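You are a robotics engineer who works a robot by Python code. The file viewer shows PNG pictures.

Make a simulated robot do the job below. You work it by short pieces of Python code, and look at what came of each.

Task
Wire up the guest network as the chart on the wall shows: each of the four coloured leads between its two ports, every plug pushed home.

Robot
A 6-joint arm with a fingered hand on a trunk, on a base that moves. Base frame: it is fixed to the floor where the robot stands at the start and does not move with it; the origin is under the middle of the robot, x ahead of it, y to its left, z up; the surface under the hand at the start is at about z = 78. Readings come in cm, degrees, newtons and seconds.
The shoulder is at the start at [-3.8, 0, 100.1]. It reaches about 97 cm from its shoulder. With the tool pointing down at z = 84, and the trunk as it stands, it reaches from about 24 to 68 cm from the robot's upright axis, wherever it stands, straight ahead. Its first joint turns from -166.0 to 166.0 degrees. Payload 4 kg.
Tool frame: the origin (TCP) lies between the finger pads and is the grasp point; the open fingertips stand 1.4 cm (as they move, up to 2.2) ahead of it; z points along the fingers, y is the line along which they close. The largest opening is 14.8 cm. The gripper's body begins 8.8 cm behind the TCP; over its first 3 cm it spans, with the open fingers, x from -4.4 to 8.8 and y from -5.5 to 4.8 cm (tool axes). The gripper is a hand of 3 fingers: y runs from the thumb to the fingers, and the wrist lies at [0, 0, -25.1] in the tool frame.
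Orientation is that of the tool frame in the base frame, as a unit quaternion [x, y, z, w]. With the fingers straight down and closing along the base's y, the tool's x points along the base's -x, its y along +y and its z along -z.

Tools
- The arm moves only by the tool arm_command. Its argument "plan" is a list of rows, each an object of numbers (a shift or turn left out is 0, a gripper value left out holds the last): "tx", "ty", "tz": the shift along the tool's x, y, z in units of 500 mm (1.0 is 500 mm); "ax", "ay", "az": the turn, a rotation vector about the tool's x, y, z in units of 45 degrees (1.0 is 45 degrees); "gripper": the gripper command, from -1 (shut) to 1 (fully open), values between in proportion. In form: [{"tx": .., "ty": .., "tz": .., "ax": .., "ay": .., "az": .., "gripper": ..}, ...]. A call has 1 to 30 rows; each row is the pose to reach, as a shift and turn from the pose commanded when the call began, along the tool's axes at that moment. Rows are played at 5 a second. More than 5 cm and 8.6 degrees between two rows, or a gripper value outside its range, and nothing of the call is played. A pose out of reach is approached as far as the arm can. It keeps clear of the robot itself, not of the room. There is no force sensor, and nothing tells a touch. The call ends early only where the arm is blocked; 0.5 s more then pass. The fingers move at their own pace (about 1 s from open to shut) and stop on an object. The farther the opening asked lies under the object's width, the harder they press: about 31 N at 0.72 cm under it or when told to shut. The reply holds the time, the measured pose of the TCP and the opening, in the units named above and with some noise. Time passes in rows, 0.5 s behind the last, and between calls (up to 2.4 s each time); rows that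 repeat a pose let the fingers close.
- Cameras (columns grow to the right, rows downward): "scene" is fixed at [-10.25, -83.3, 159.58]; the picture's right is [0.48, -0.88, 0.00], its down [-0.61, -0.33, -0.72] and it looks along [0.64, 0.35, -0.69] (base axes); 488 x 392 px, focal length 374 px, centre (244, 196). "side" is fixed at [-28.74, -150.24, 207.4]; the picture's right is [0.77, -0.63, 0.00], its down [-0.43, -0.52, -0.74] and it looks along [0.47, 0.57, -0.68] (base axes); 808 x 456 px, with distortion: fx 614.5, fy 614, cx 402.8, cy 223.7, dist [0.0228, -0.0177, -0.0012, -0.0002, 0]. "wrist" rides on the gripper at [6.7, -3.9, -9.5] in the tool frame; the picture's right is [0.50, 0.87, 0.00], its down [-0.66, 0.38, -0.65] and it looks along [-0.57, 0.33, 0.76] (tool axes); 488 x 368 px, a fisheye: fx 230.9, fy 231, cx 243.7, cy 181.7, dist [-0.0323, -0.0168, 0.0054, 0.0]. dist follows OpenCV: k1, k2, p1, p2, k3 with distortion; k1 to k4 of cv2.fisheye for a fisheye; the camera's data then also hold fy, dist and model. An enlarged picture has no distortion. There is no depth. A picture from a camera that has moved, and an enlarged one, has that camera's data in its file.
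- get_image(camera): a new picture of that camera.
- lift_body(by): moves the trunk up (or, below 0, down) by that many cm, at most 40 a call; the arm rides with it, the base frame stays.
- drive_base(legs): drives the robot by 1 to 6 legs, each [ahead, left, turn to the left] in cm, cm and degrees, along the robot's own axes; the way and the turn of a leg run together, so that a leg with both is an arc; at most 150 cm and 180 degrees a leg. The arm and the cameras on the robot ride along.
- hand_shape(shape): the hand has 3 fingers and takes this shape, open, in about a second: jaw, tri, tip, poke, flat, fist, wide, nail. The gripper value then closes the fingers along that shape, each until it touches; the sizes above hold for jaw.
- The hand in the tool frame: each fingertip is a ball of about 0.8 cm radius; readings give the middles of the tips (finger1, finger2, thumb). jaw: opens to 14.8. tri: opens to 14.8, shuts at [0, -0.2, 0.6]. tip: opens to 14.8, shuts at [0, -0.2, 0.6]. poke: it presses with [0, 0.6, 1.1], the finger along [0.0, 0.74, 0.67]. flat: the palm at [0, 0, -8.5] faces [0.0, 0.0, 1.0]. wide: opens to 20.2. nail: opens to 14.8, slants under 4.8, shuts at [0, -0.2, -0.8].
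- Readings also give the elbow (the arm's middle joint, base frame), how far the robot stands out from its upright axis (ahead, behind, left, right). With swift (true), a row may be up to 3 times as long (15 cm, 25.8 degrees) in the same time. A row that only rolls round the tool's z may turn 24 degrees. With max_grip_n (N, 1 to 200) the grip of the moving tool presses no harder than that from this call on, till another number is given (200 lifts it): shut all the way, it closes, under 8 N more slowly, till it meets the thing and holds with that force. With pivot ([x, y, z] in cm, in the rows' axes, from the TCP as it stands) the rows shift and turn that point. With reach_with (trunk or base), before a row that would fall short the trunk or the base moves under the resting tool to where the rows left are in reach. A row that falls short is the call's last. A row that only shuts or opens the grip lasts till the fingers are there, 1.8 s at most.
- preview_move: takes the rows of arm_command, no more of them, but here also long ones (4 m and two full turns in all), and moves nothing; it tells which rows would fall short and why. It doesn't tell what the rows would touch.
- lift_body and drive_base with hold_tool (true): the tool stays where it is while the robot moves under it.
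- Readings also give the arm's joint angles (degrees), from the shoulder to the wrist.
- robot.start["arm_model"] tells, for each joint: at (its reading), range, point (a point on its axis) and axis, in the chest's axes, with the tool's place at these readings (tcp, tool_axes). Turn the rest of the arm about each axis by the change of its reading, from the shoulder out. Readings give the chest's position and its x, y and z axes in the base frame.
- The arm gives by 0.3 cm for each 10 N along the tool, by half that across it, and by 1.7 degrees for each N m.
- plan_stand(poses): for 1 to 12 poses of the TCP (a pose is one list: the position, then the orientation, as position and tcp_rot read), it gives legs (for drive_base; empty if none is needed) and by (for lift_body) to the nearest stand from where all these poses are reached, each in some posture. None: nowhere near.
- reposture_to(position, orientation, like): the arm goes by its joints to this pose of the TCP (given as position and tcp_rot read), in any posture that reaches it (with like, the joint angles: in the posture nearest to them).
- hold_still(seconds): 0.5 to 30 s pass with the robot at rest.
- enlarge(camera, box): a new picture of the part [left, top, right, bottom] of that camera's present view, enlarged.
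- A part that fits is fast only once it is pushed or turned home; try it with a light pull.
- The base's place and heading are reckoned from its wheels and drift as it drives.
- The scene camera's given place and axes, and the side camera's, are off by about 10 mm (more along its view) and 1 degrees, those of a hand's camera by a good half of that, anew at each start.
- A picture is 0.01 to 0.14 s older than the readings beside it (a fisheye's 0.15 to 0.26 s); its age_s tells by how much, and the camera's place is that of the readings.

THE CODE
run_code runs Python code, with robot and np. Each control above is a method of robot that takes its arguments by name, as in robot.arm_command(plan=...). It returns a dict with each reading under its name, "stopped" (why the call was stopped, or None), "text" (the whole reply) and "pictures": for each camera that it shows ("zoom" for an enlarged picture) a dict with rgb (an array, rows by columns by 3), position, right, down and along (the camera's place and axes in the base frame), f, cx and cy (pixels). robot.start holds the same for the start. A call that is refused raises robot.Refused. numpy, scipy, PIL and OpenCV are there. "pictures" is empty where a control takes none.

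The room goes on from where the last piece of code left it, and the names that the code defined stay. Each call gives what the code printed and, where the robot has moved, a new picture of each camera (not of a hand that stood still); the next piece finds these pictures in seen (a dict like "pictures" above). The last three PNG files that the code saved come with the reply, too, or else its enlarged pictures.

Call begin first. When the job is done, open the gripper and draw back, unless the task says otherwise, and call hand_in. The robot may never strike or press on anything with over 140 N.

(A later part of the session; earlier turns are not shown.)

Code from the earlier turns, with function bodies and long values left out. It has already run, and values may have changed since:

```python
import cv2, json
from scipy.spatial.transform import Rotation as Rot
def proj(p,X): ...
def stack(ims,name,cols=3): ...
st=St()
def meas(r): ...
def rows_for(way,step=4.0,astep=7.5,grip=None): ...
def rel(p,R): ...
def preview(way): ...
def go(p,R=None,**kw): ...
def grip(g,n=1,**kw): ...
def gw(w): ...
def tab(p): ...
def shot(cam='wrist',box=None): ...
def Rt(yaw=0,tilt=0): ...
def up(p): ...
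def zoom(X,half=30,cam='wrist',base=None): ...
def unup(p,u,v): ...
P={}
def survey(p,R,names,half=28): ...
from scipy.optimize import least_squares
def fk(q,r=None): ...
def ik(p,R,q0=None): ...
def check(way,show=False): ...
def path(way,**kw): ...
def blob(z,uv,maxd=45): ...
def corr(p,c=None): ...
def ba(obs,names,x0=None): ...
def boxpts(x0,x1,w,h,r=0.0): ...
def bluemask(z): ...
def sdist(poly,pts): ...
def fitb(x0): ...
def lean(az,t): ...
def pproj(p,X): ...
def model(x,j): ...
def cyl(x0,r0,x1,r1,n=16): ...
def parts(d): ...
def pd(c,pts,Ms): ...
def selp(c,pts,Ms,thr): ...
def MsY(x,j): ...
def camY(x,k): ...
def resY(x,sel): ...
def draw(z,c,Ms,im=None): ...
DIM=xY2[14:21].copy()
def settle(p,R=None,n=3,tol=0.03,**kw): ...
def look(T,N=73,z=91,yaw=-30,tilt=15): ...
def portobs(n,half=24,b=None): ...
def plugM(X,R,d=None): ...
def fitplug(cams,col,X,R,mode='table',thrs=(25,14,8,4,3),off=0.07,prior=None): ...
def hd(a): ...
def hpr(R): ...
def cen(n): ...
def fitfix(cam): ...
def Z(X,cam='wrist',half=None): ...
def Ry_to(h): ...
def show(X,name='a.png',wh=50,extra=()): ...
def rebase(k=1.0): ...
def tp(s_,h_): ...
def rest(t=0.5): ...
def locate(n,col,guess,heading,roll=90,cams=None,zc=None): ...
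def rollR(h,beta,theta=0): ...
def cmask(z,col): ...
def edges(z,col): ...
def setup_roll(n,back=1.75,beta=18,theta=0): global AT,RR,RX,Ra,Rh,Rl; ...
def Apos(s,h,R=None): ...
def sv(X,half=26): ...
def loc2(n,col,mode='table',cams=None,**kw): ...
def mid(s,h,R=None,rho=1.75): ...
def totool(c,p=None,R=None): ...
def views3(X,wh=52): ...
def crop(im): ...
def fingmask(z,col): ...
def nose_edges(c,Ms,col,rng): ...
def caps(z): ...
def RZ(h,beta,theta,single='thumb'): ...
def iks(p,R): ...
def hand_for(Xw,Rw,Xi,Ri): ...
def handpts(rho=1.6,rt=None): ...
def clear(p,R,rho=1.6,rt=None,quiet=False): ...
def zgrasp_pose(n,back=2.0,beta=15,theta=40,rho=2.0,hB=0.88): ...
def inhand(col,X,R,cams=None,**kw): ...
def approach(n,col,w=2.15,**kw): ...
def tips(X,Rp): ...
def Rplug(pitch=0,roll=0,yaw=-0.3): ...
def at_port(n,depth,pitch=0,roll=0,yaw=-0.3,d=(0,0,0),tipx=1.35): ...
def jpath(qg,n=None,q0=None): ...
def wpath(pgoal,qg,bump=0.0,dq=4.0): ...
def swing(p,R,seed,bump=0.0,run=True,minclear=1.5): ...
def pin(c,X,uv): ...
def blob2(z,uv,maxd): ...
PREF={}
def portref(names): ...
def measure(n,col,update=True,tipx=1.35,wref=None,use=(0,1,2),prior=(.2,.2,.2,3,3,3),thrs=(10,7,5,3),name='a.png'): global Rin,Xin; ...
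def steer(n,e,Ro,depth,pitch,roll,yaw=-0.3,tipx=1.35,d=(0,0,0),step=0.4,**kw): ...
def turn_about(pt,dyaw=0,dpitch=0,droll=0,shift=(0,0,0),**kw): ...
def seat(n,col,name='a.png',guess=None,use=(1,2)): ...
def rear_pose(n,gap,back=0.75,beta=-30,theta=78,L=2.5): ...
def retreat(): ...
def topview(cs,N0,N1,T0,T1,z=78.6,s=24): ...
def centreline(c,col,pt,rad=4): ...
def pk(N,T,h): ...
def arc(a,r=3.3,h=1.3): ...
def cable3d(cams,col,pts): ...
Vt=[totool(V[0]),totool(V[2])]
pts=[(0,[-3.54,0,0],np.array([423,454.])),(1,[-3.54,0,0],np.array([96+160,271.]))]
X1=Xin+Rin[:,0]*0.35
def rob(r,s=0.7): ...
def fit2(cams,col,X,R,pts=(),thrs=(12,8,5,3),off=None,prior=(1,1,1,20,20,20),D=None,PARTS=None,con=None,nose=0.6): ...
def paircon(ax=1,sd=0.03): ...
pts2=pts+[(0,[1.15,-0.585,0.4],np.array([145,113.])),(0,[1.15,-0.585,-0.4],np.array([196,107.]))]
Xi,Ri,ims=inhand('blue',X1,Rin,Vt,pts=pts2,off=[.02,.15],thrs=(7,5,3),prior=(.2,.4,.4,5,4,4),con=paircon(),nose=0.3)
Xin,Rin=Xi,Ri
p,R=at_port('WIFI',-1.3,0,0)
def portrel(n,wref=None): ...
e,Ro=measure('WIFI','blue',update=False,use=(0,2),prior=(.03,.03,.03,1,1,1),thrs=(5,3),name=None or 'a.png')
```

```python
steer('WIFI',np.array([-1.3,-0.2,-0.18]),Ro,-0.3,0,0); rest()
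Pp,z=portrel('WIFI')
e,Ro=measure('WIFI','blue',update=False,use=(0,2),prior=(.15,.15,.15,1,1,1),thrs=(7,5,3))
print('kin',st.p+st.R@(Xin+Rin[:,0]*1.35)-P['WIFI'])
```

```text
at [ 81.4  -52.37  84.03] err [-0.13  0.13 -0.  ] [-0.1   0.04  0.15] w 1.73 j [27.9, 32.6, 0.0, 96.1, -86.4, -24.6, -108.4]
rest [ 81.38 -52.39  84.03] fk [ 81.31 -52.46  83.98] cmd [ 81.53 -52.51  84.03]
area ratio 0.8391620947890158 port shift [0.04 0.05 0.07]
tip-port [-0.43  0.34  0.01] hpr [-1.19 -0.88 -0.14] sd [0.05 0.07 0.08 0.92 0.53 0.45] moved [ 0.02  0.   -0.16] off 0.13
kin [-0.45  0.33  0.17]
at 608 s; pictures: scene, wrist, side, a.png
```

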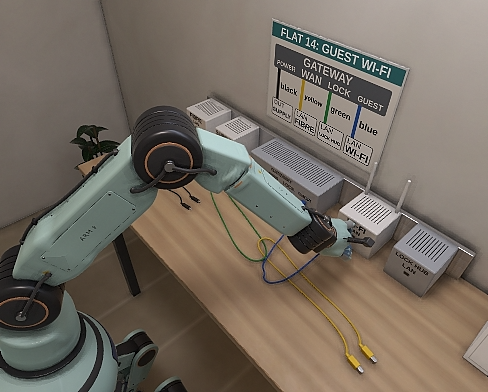

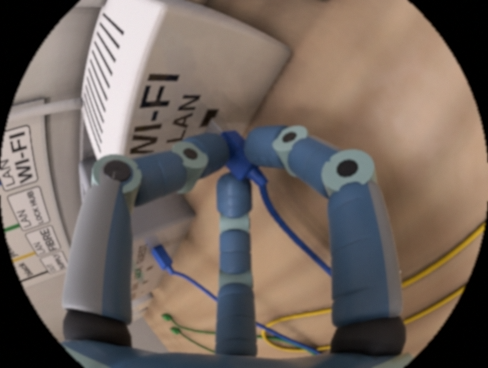

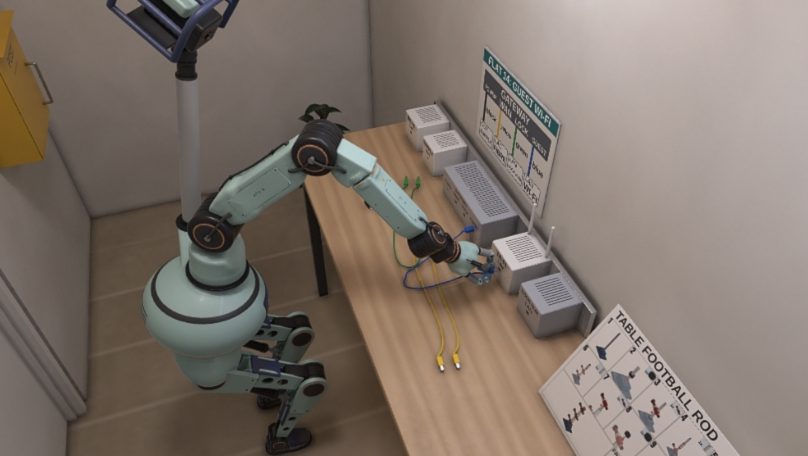

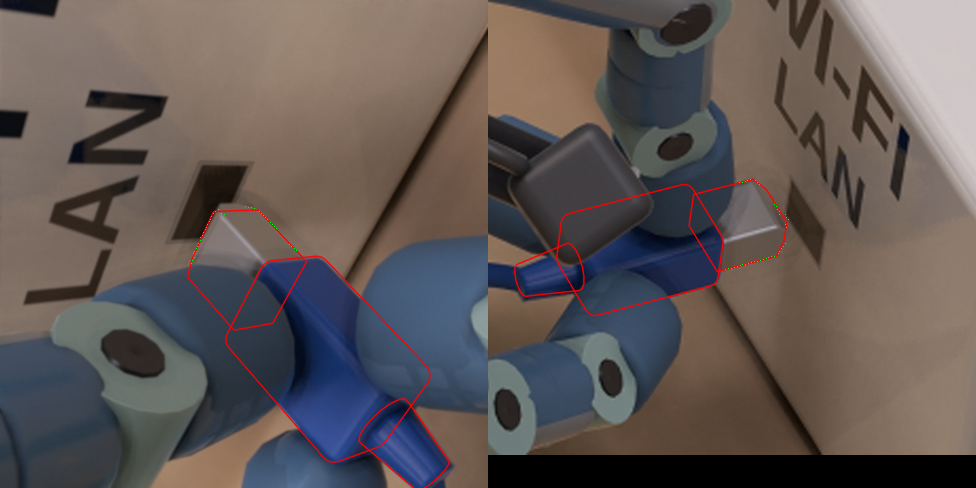

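```python
def portdraw(z,n,im=None,Pp=None):
    im=z['rgb'].copy() if im is None else im; Pp=P[n] if Pp is None else Pp
    q=proj(z,Pp+np.array([[0,a*1.31/2,c*0.89/2] for a,c in((1,1),(1,-1),(-1,-1),(-1,1))])); cv2.polylines(im,[(q*8).round().astype(np.int32)],True,(0,255,0),1,cv2.LINE_AA,3); return im
go(st.cp+[0.2,-0.25,0],step=0.15); rest()
e,Ro=measure('WIFI','blue',update=False,use=(0,2),prior=(.15,.15,.15,1,1,1),thrs=(7,5,3))
print('kin',st.p+st.R@(Xin+Rin[:,0]*1.35)-P['WIFI'])
z=Z(P['WIFI']-[0.5,0,0],'wrist',32); z2=Z(P['WIFI']-[0.5,0,0],'side',16); z2['position']=z2['position']+PREF['WIFI','side']
stack([portdraw(z,'WIFI'),crop(portdraw(z2,'WIFI'))],'b.png')
```

```text
at [ 81.63 -52.73  84.01] err [-0.1   0.03 -0.02] [ 0.14 -0.    0.24] w 1.73 j [28.1, 33.0, 0.0, 95.3, -87.4, -24.8, -107.4]
rest [ 81.63 -52.73  84.  ] fk [ 81.63 -52.71  84.03] cmd [ 81.73 -52.76  84.03]
tip-port [-0.19  0.01  0.06] hpr [-1.34 -1.24  0.26] sd [0.05 0.07 0.08 0.91 0.51 0.43] moved [ 0.01  0.   -0.09] off 0.09
kin [-0.2   0.01  0.15]
at 613 s; pictures: scene, wrist, side, a.png, b.png
```

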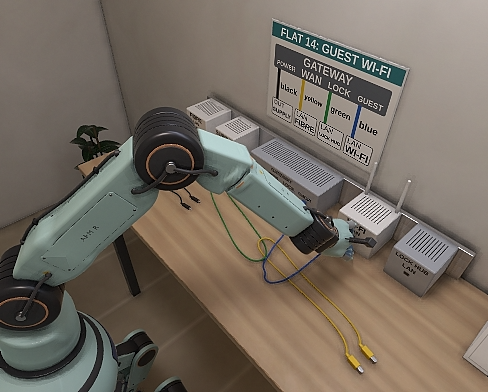

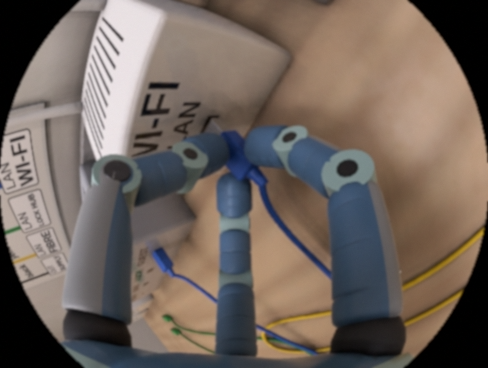

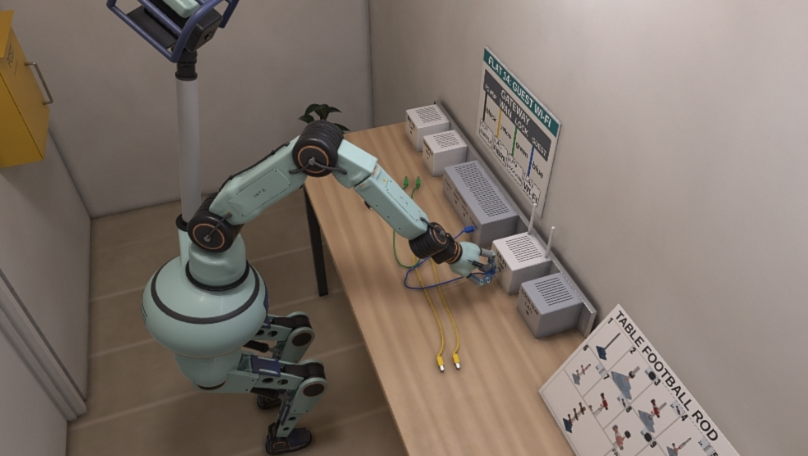

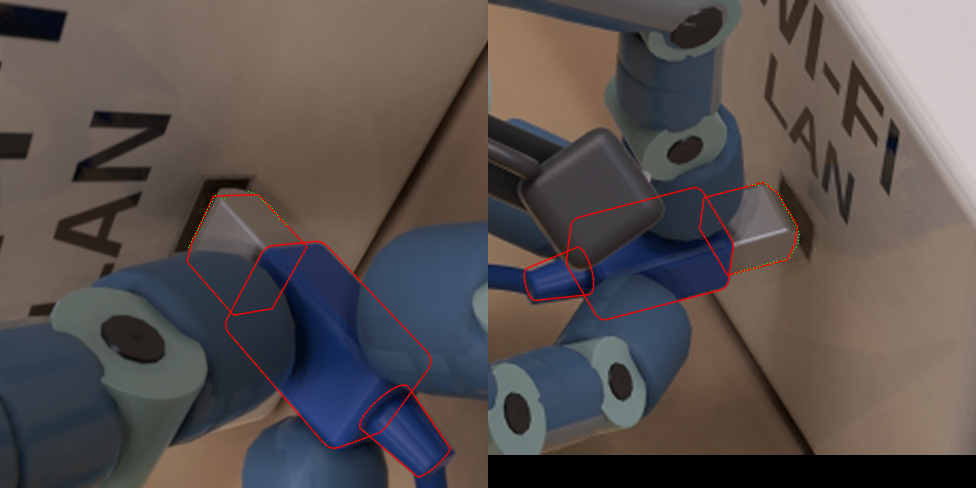

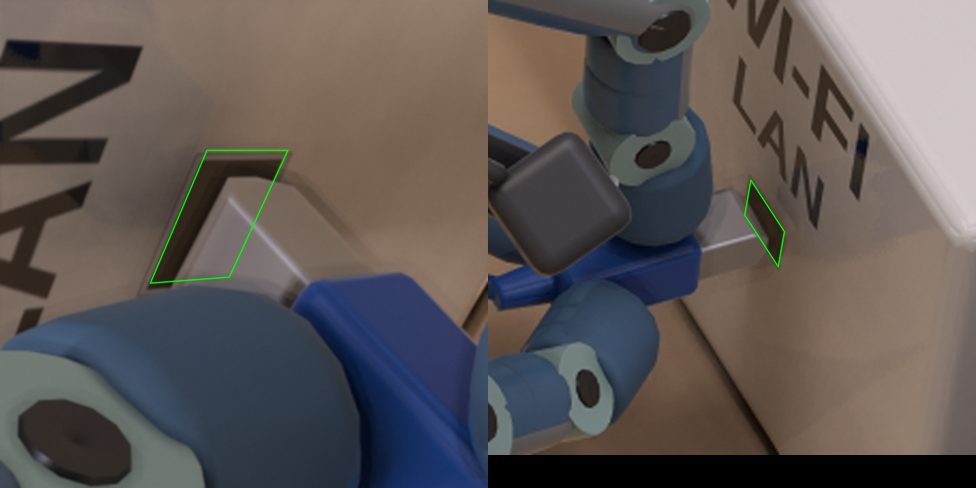

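```python
def look(n,name='a.png',wh=40,sh=18):
    z=Z(P[n]-[1.0,0,0],'wrist',wh); z2=Z(P[n]-[1.0,0,0],'side',sh+2); z3=Z(P[n]-[1.0,0,0],'scene',sh)
    for q in(z2,z3): q['position']=q['position']+PREF[n,q['cam']]
    stack([z['rgb'],crop(z2['rgb']),z3['rgb']],name); return [z,z2,z3]
go(st.cp+[0.65,0,-0.02],step=0.15); 
print('kin',st.p+st.R@(Xin+Rin[:,0]*1.35)-P['WIFI'])
V=look('WIFI')
```

```text
at [ 82.13 -52.7   84.01] err [-0.25  0.06 -0.  ] [0.11 0.08 0.06] w 1.75 j [27.9, 33.5, 0.0, 94.2, -88.6, -24.5, -105.9]
kin [0.3  0.02 0.15]
at 617 s; pictures: scene, wrist, side, a.png
```

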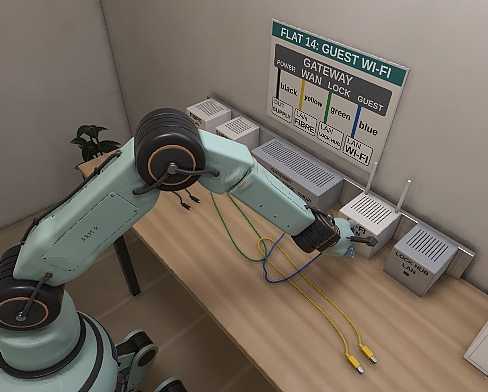

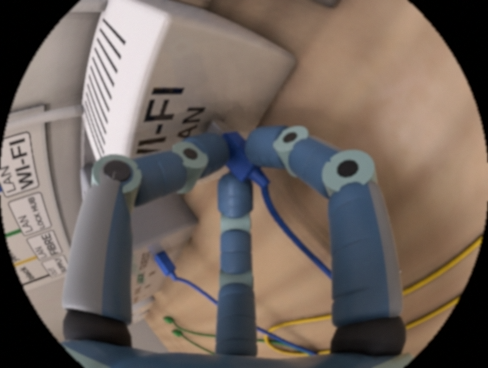

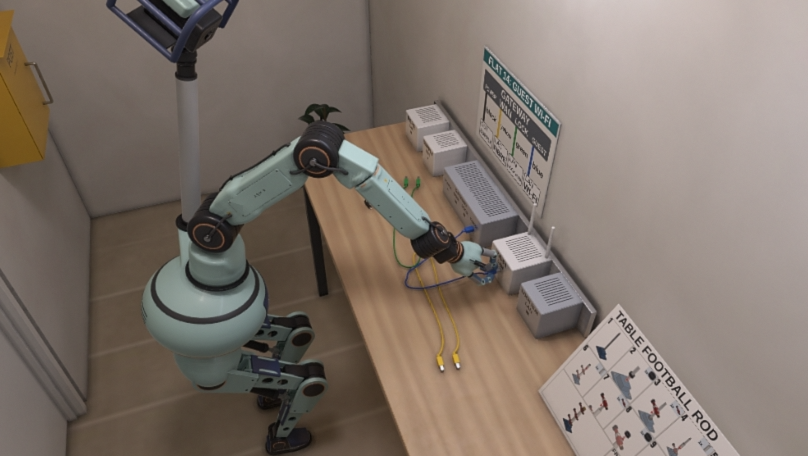

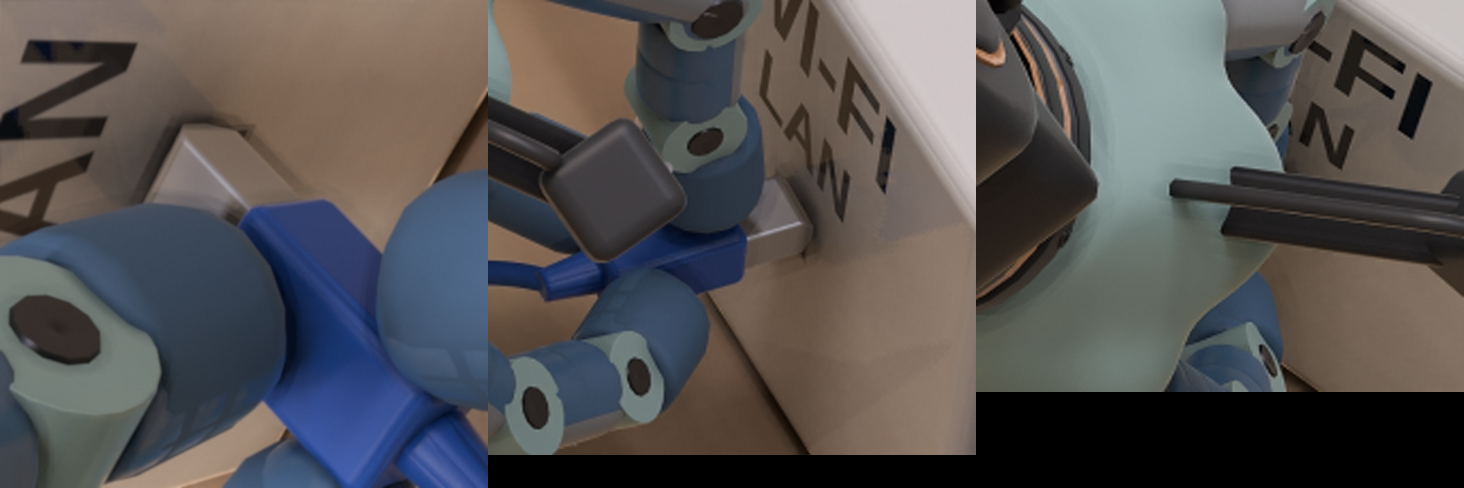

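```python
go(st.cp+[0.4,0,0.03],step=0.13); 
print('kin',st.p+st.R@(Xin+Rin[:,0]*1.35)-P['WIFI'],st.r['fingertips'])
V=look('WIFI')
```

```text
at [ 82.58 -52.65  83.97] err [-0.2   0.1  -0.07] [-0.1   0.04  0.15] w 1.72 j [27.6, 33.9, 0.0, 93.3, -89.4, -24.3, -104.9]
kin [0.75 0.07 0.11] [[1.28, 0.69, 0.41], [-1.18, 0.63, 0.35], [-0.07, -1.32, 0.42]]
at 620 s; pictures: scene, wrist, side, a.png
```

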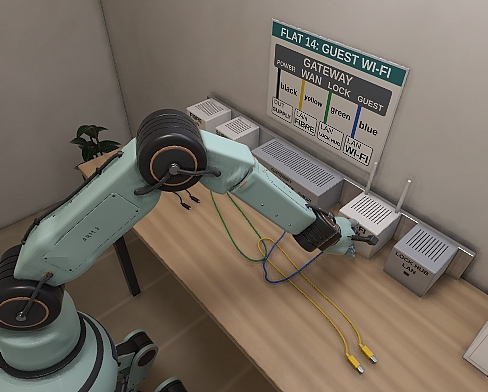

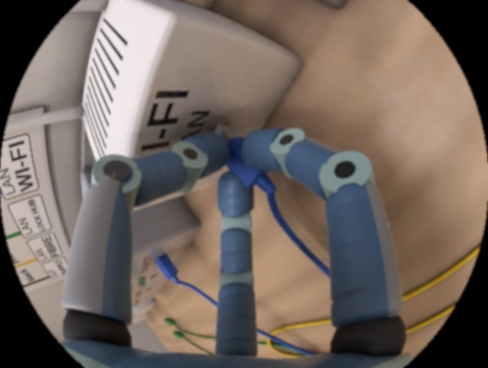

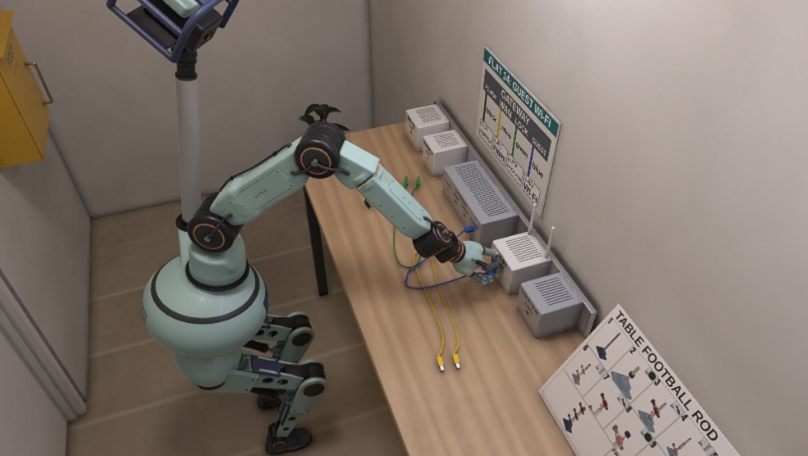

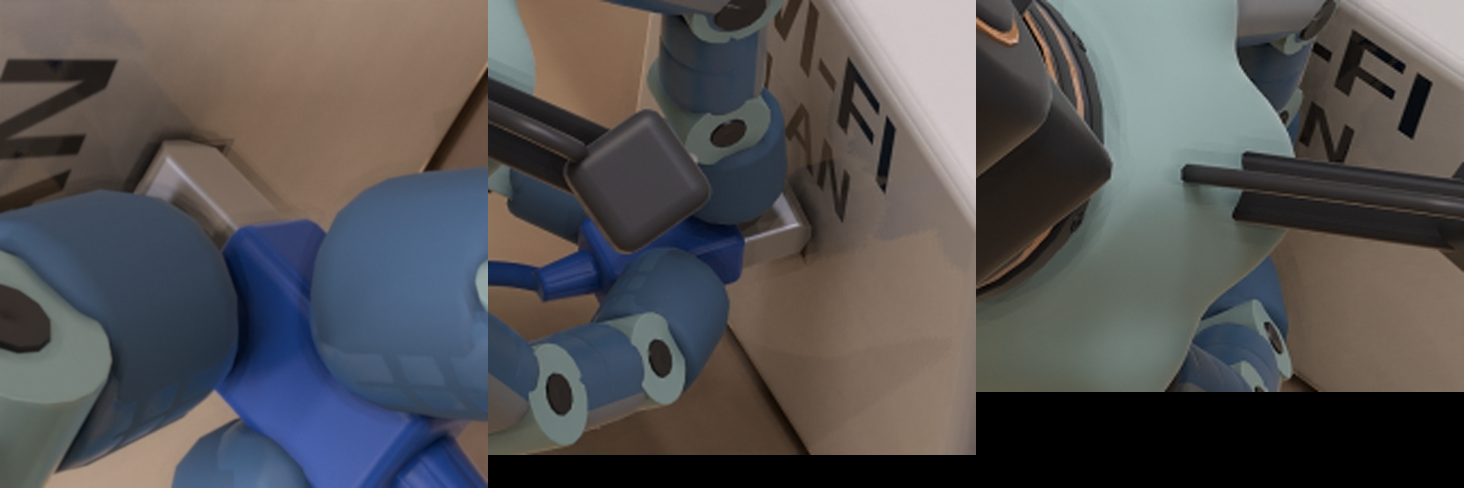

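```python
go(st.cp+[-0.25,0,0],step=0.13); rest()
Xin=Xin-Rin[:,0]*0.55
z=Z(P['WIFI']-[0.3,0,0],'wrist',22); z2=Z(P['WIFI']-[0.3,0,0],'side',16)
stack([cv2.resize(i,None,fx=1.5,fy=1.5,interpolation=cv2.INTER_CUBIC) for i in(z['rgb'],crop(z2['rgb']))],'b.png')
Vt=[totool(Z(st.p+st.R@(Xin-Rin[:,0]*0.9),'wrist',48)),totool(Z(st.p+st.R@(Xin-Rin[:,0]*0.9),'side',24))]
Xi,Ri,ims=inhand('blue',Xin,Rin,Vt,off=[.02,.15],thrs=(12,9,7,5,3),prior=(.2,.4,.4,5,4,4),con=paircon(),nose=0.3); stack([cv2.resize(i,None,fx=1.5,fy=1.5) for i in ims],'a.png'); print(fit2.off)
print('kin',st.p+st.R@(Xi+Ri[:,0]*1.35)-P['WIFI'])
```

```text
at [ 82.4  -52.63  84.1 ] err [-0.13  0.13  0.06] [-0.16  0.03  0.29] w 1.68 j [27.7, 33.7, 0.0, 93.7, -89.0, -24.4, -105.3]
rest [ 82.38 -52.64  84.08] fk [ 82.38 -52.72  84.06] cmd [ 82.53 -52.76  84.04]
in hand [ 0.   -0.63  1.85] world [ 84.14 -52.64  83.23] [-0.3  -0.94 -0.26] sd [0.03 0.03 0.06 0.75 1.48 1.59]
  tips in plug frame [[-1.97, -1.24, 0.04], [-1.92, 1.21, 0.25], [-0.51, 0.01, 1.51]]
[[ 0.01  0.    0.  ]
 [-0.13 -0.13 -0.05]]
kin [0.12 0.01 0.29]
at 625 s; pictures: scene, wrist, side, b.png, a.png
```

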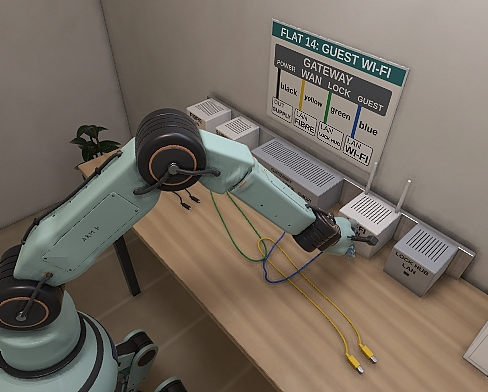

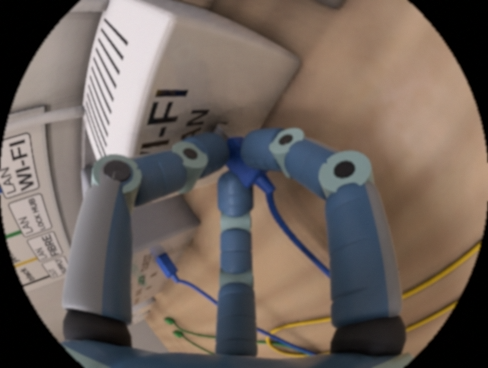

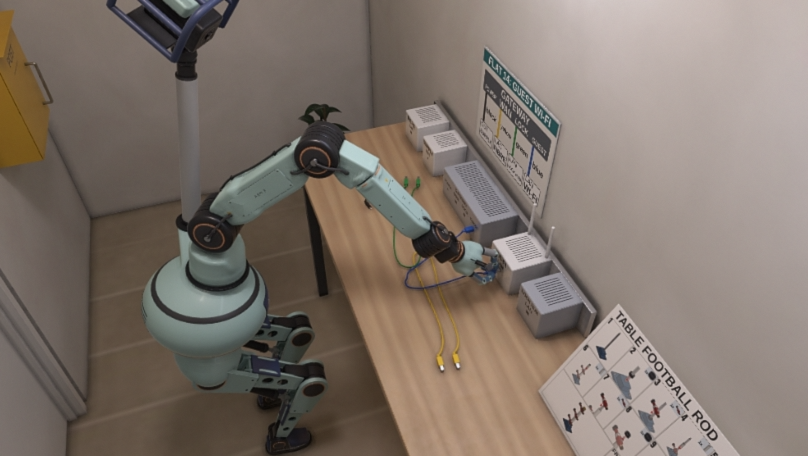

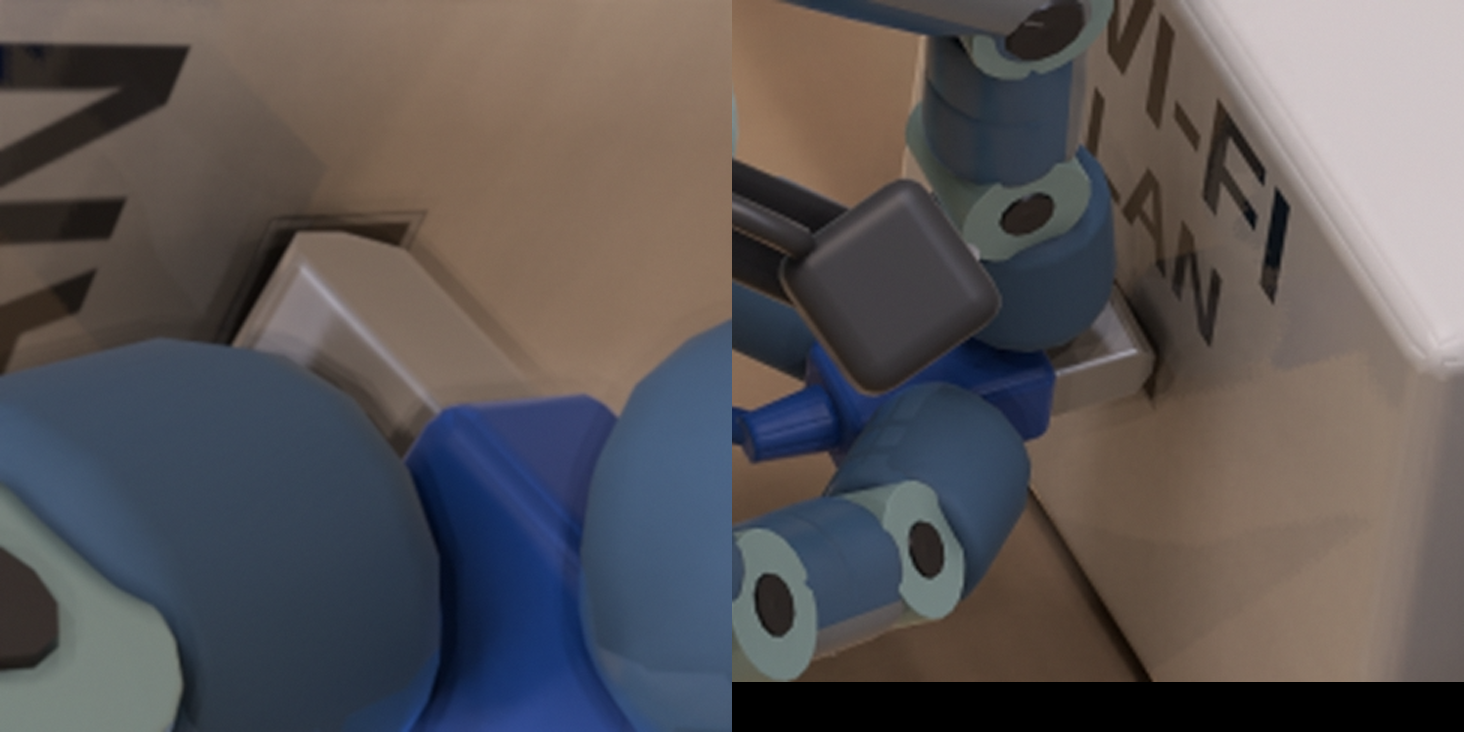

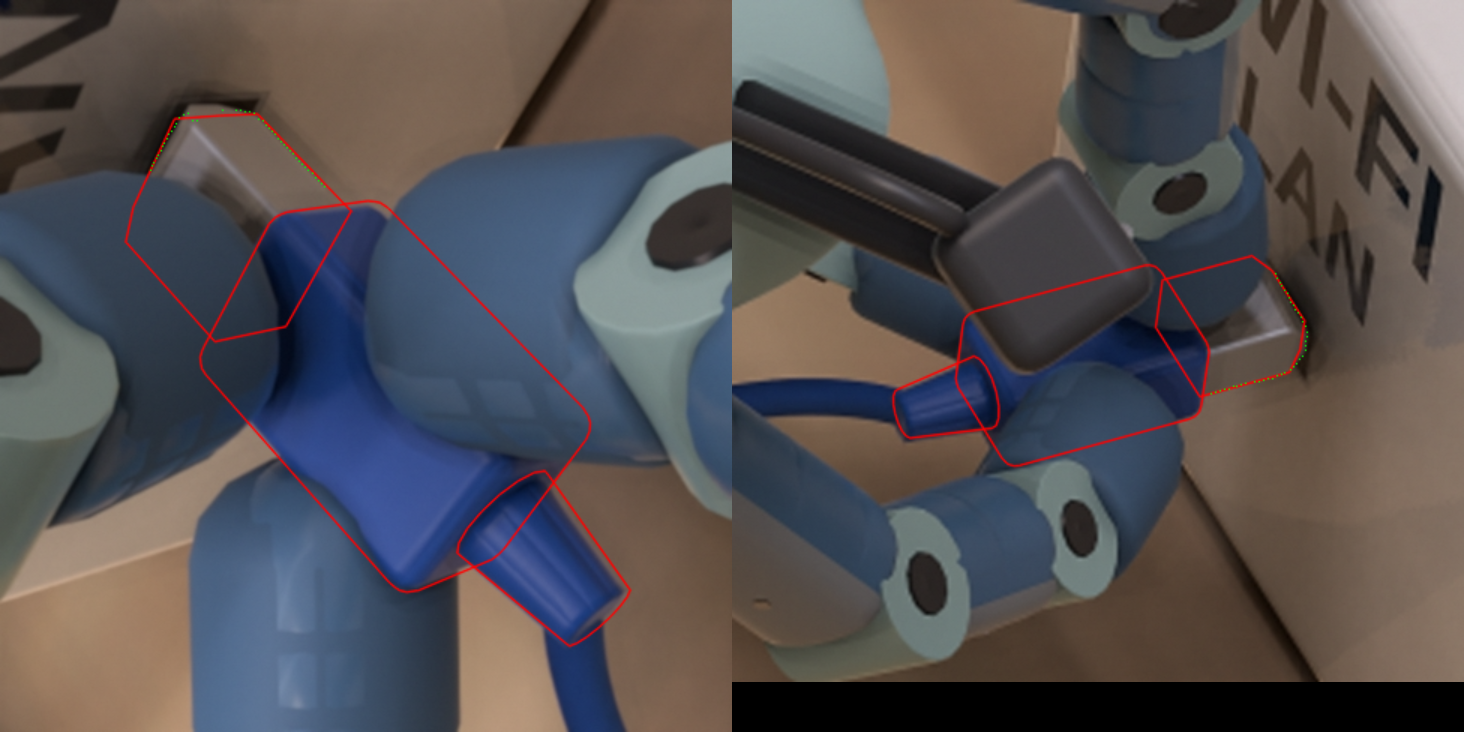

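```python
Xin,Rin=Xi,Ri
grip(gw(1.05),2,max_grip_n=7)
go(st.cp+[0,0,-0.15],step=0.1)
c0=st.cp.copy(); way=[]
for k in range(1,9):
    a=k*np.pi/2; way.append((c0+[0.06*k,0.05*np.cos(a),0.05*np.sin(a)],st.cR))
way.append((c0+[0.5,0,0],st.cR))
path(way,step=0.2); print(st.r['fingertips'])
print('kin',st.p+st.R@(Xin+Rin[:,0]*1.35)-P['WIFI'])
z=Z(P['WIFI']-[0.3,0,0],'wrist',22); z2=Z(P['WIFI']-[0.3,0,0],'side',16)
stack([cv2.resize(i,None,fx=1.5,fy=1.5,interpolation=cv2.INTER_CUBIC) for i in(z['rgb'],crop(z2['rgb']))],'b.png')
```

```text
grip 1.48 [[1.12, 0.4, 0.38], [-1.24, 0.39, 0.35], [0.0, -0.95, 0.37]] None
at [ 82.3  -52.78  83.89] err [-0.23 -0.03 -0.  ] [-0.04 -0.13  0.07] w 1.48 j [27.8, 33.8, 0.0, 93.8, -88.7, -24.5, -105.7]
at [ 82.82 -52.66  83.93] err [-0.21  0.1   0.04] [0.05 0.06 0.21] w 1.47 j [27.5, 34.2, 0.0, 92.9, -89.9, -24.3, -104.3]
[[1.08, 0.51, 0.44], [-1.21, 0.54, 0.36], [-0.05, -0.88, 0.37]]
kin [ 0.55 -0.01  0.14]
at 630 s; pictures: scene, wrist, side, b.png
```

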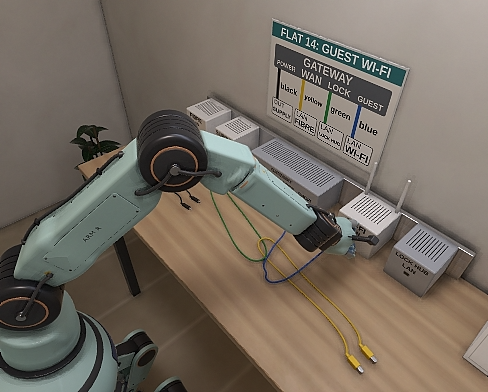

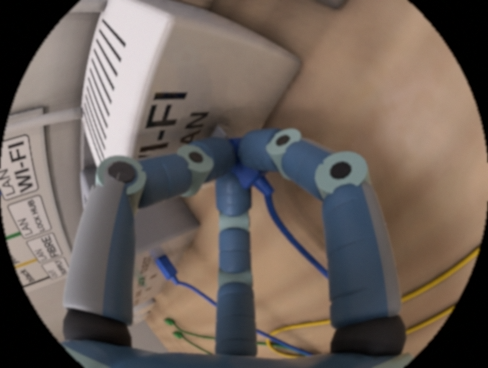

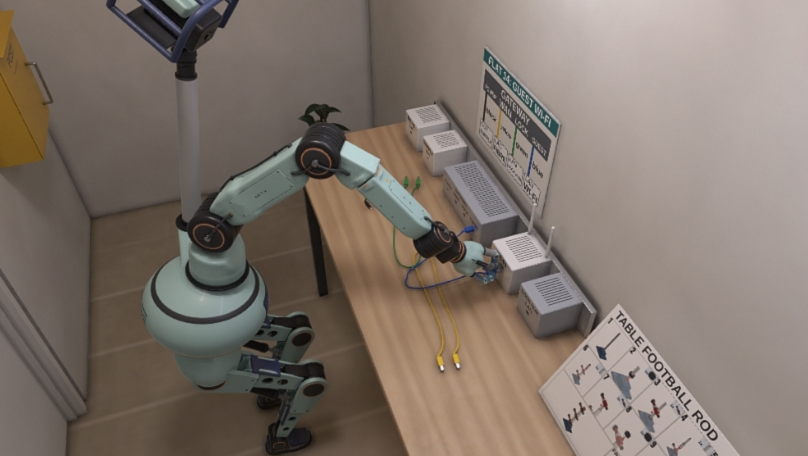

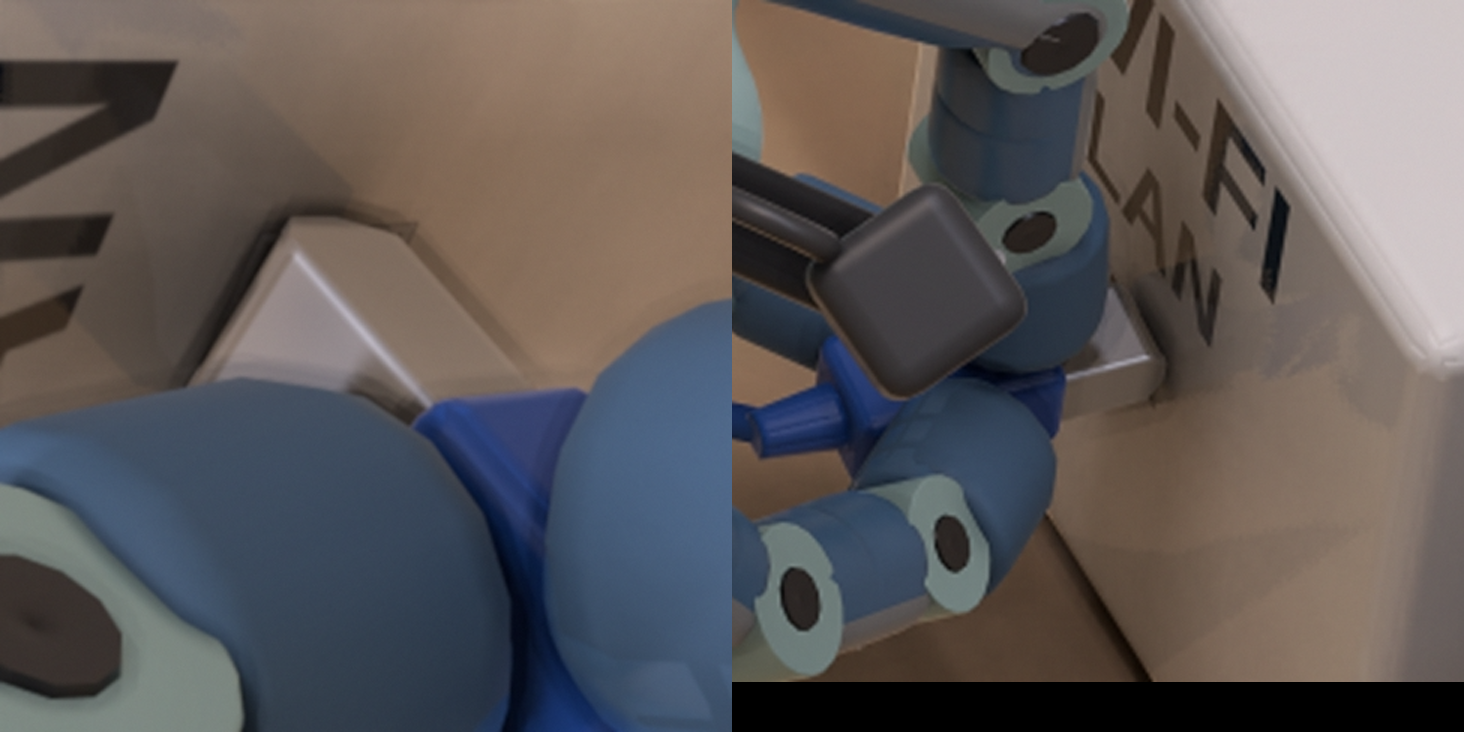

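```python
def close2(n,name='b.png',wh=22,d=0.3):
    z=Z(P[n]-[d,0,0],'wrist',wh); z2=Z(P[n]-[d,0,0],'side',16)
    stack([cv2.resize(i,None,fx=1.5,fy=1.5,interpolation=cv2.INTER_CUBIC) for i in(z['rgb'],crop(z2['rgb']))],name); return z,z2
go(st.cp+[-0.22,0,0],step=0.11,quiet=True)
go(st.cp+[0,0.24,-0.22],step=0.11); close2('WIFI','a.png')
go(st.cp+[0.35,0,0],step=0.09); print(st.r['fingertips']); close2('WIFI','b.png');
```

```text
at [ 82.75 -52.45  83.66] err [-0.06  0.07 -0.01] [-0.12 -0.07  0.03] w 1.44 j [27.3, 34.1, 0.0, 93.4, -88.4, -24.1, -105.7]
at [ 82.94 -52.6   83.63] err [-0.21 -0.08 -0.04] [0.05 0.06 0.21] w 1.44 j [27.2, 34.5, 0.0, 92.7, -89.3, -24.0, -104.7]
[[1.13, 0.42, 0.47], [-1.21, 0.49, 0.44], [-0.05, -0.88, 0.37]]
at 633 s; pictures: scene, wrist, side, a.png, b.png
```

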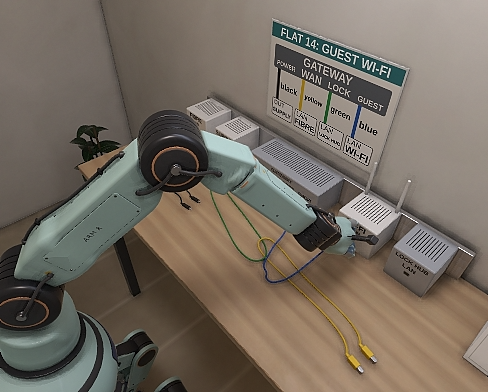

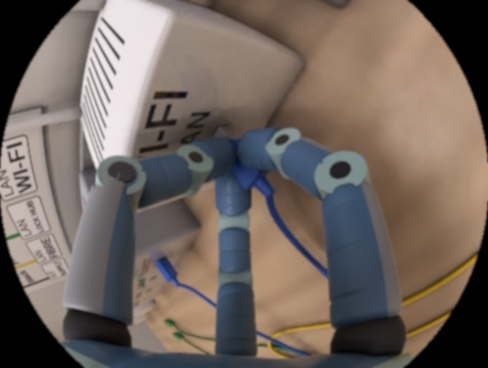

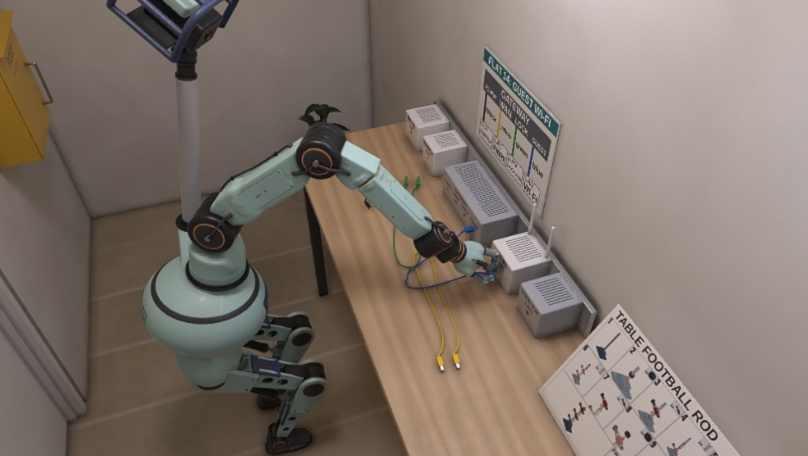

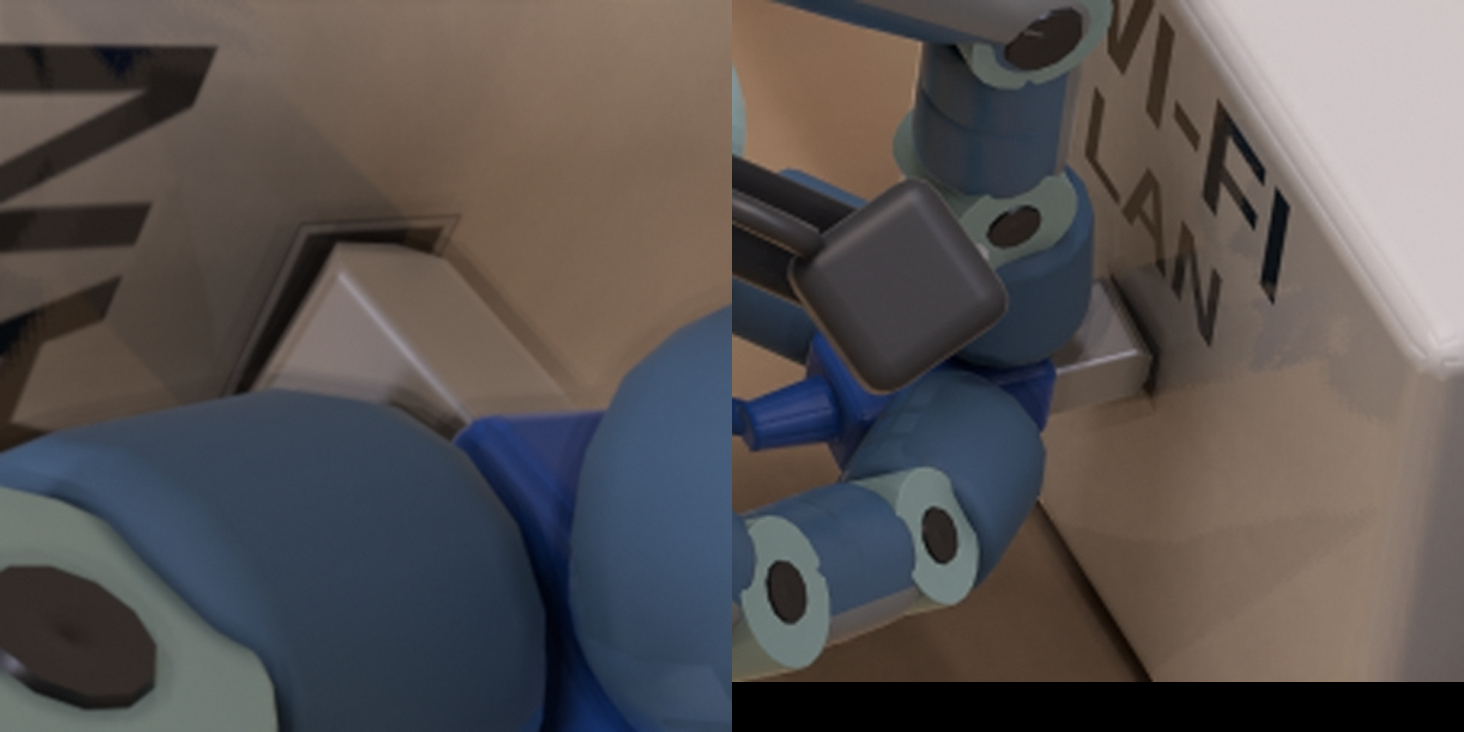

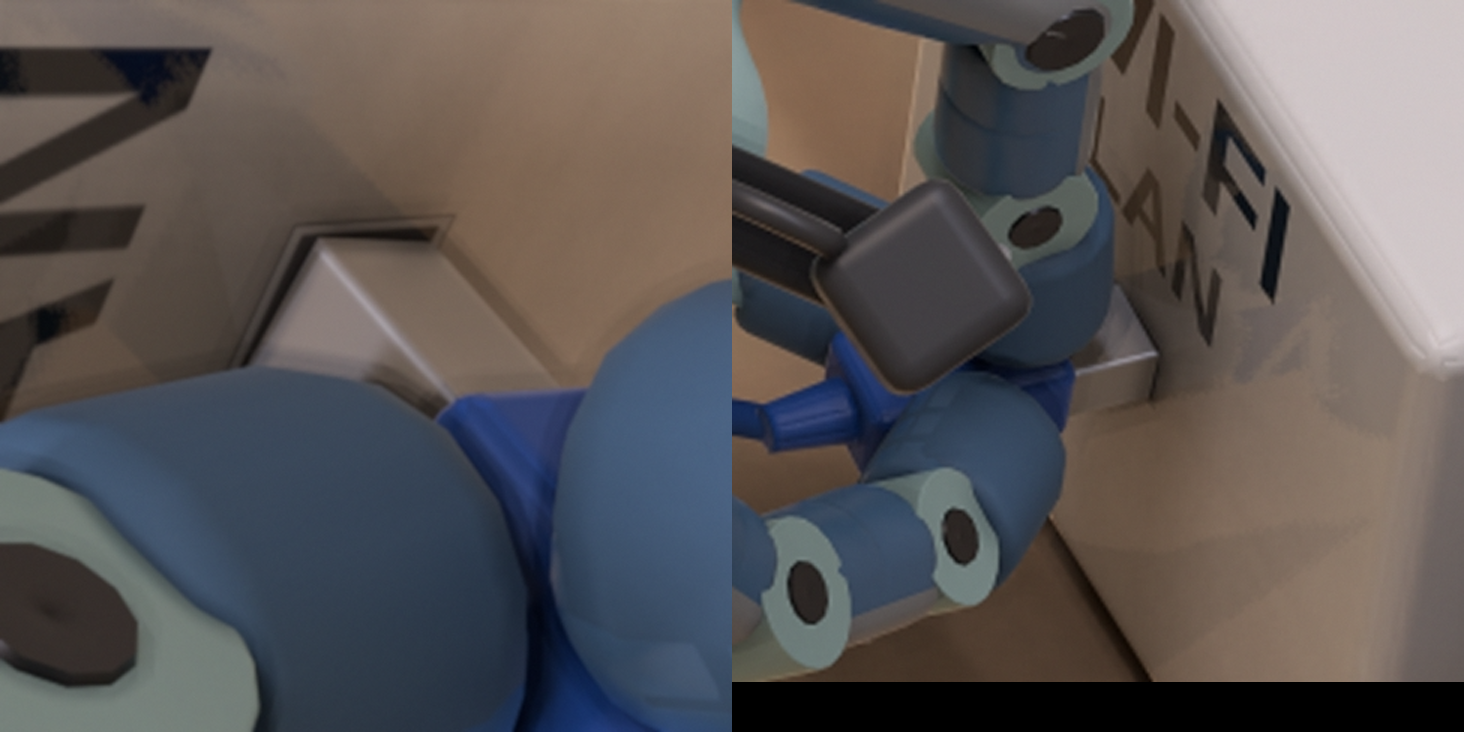

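```python
go(st.cp+[0.5,0,0],step=0.1); print(st.r['fingertips']); close2('WIFI','b.png',wh=36,d=1.0); x=seat('WIFI','blue',use=(2,))
```

```text
at [ 83.32 -52.62  83.91] err [-0.34 -0.1   0.24] [-0.04 -0.06  0.24] w 1.51 j [27.1, 34.8, 0.0, 91.8, -90.7, -23.9, -103.1]
[[1.18, 0.46, 0.46], [-1.06, 0.48, 0.36], [-0.05, -0.88, 0.37]]
WIFI gap body-face 1.27 pitch 8.5 roll -11.8 yaw 6.7 [ 0. -0.]
at 634 s; pictures: scene, wrist, side, b.png, a.png
```

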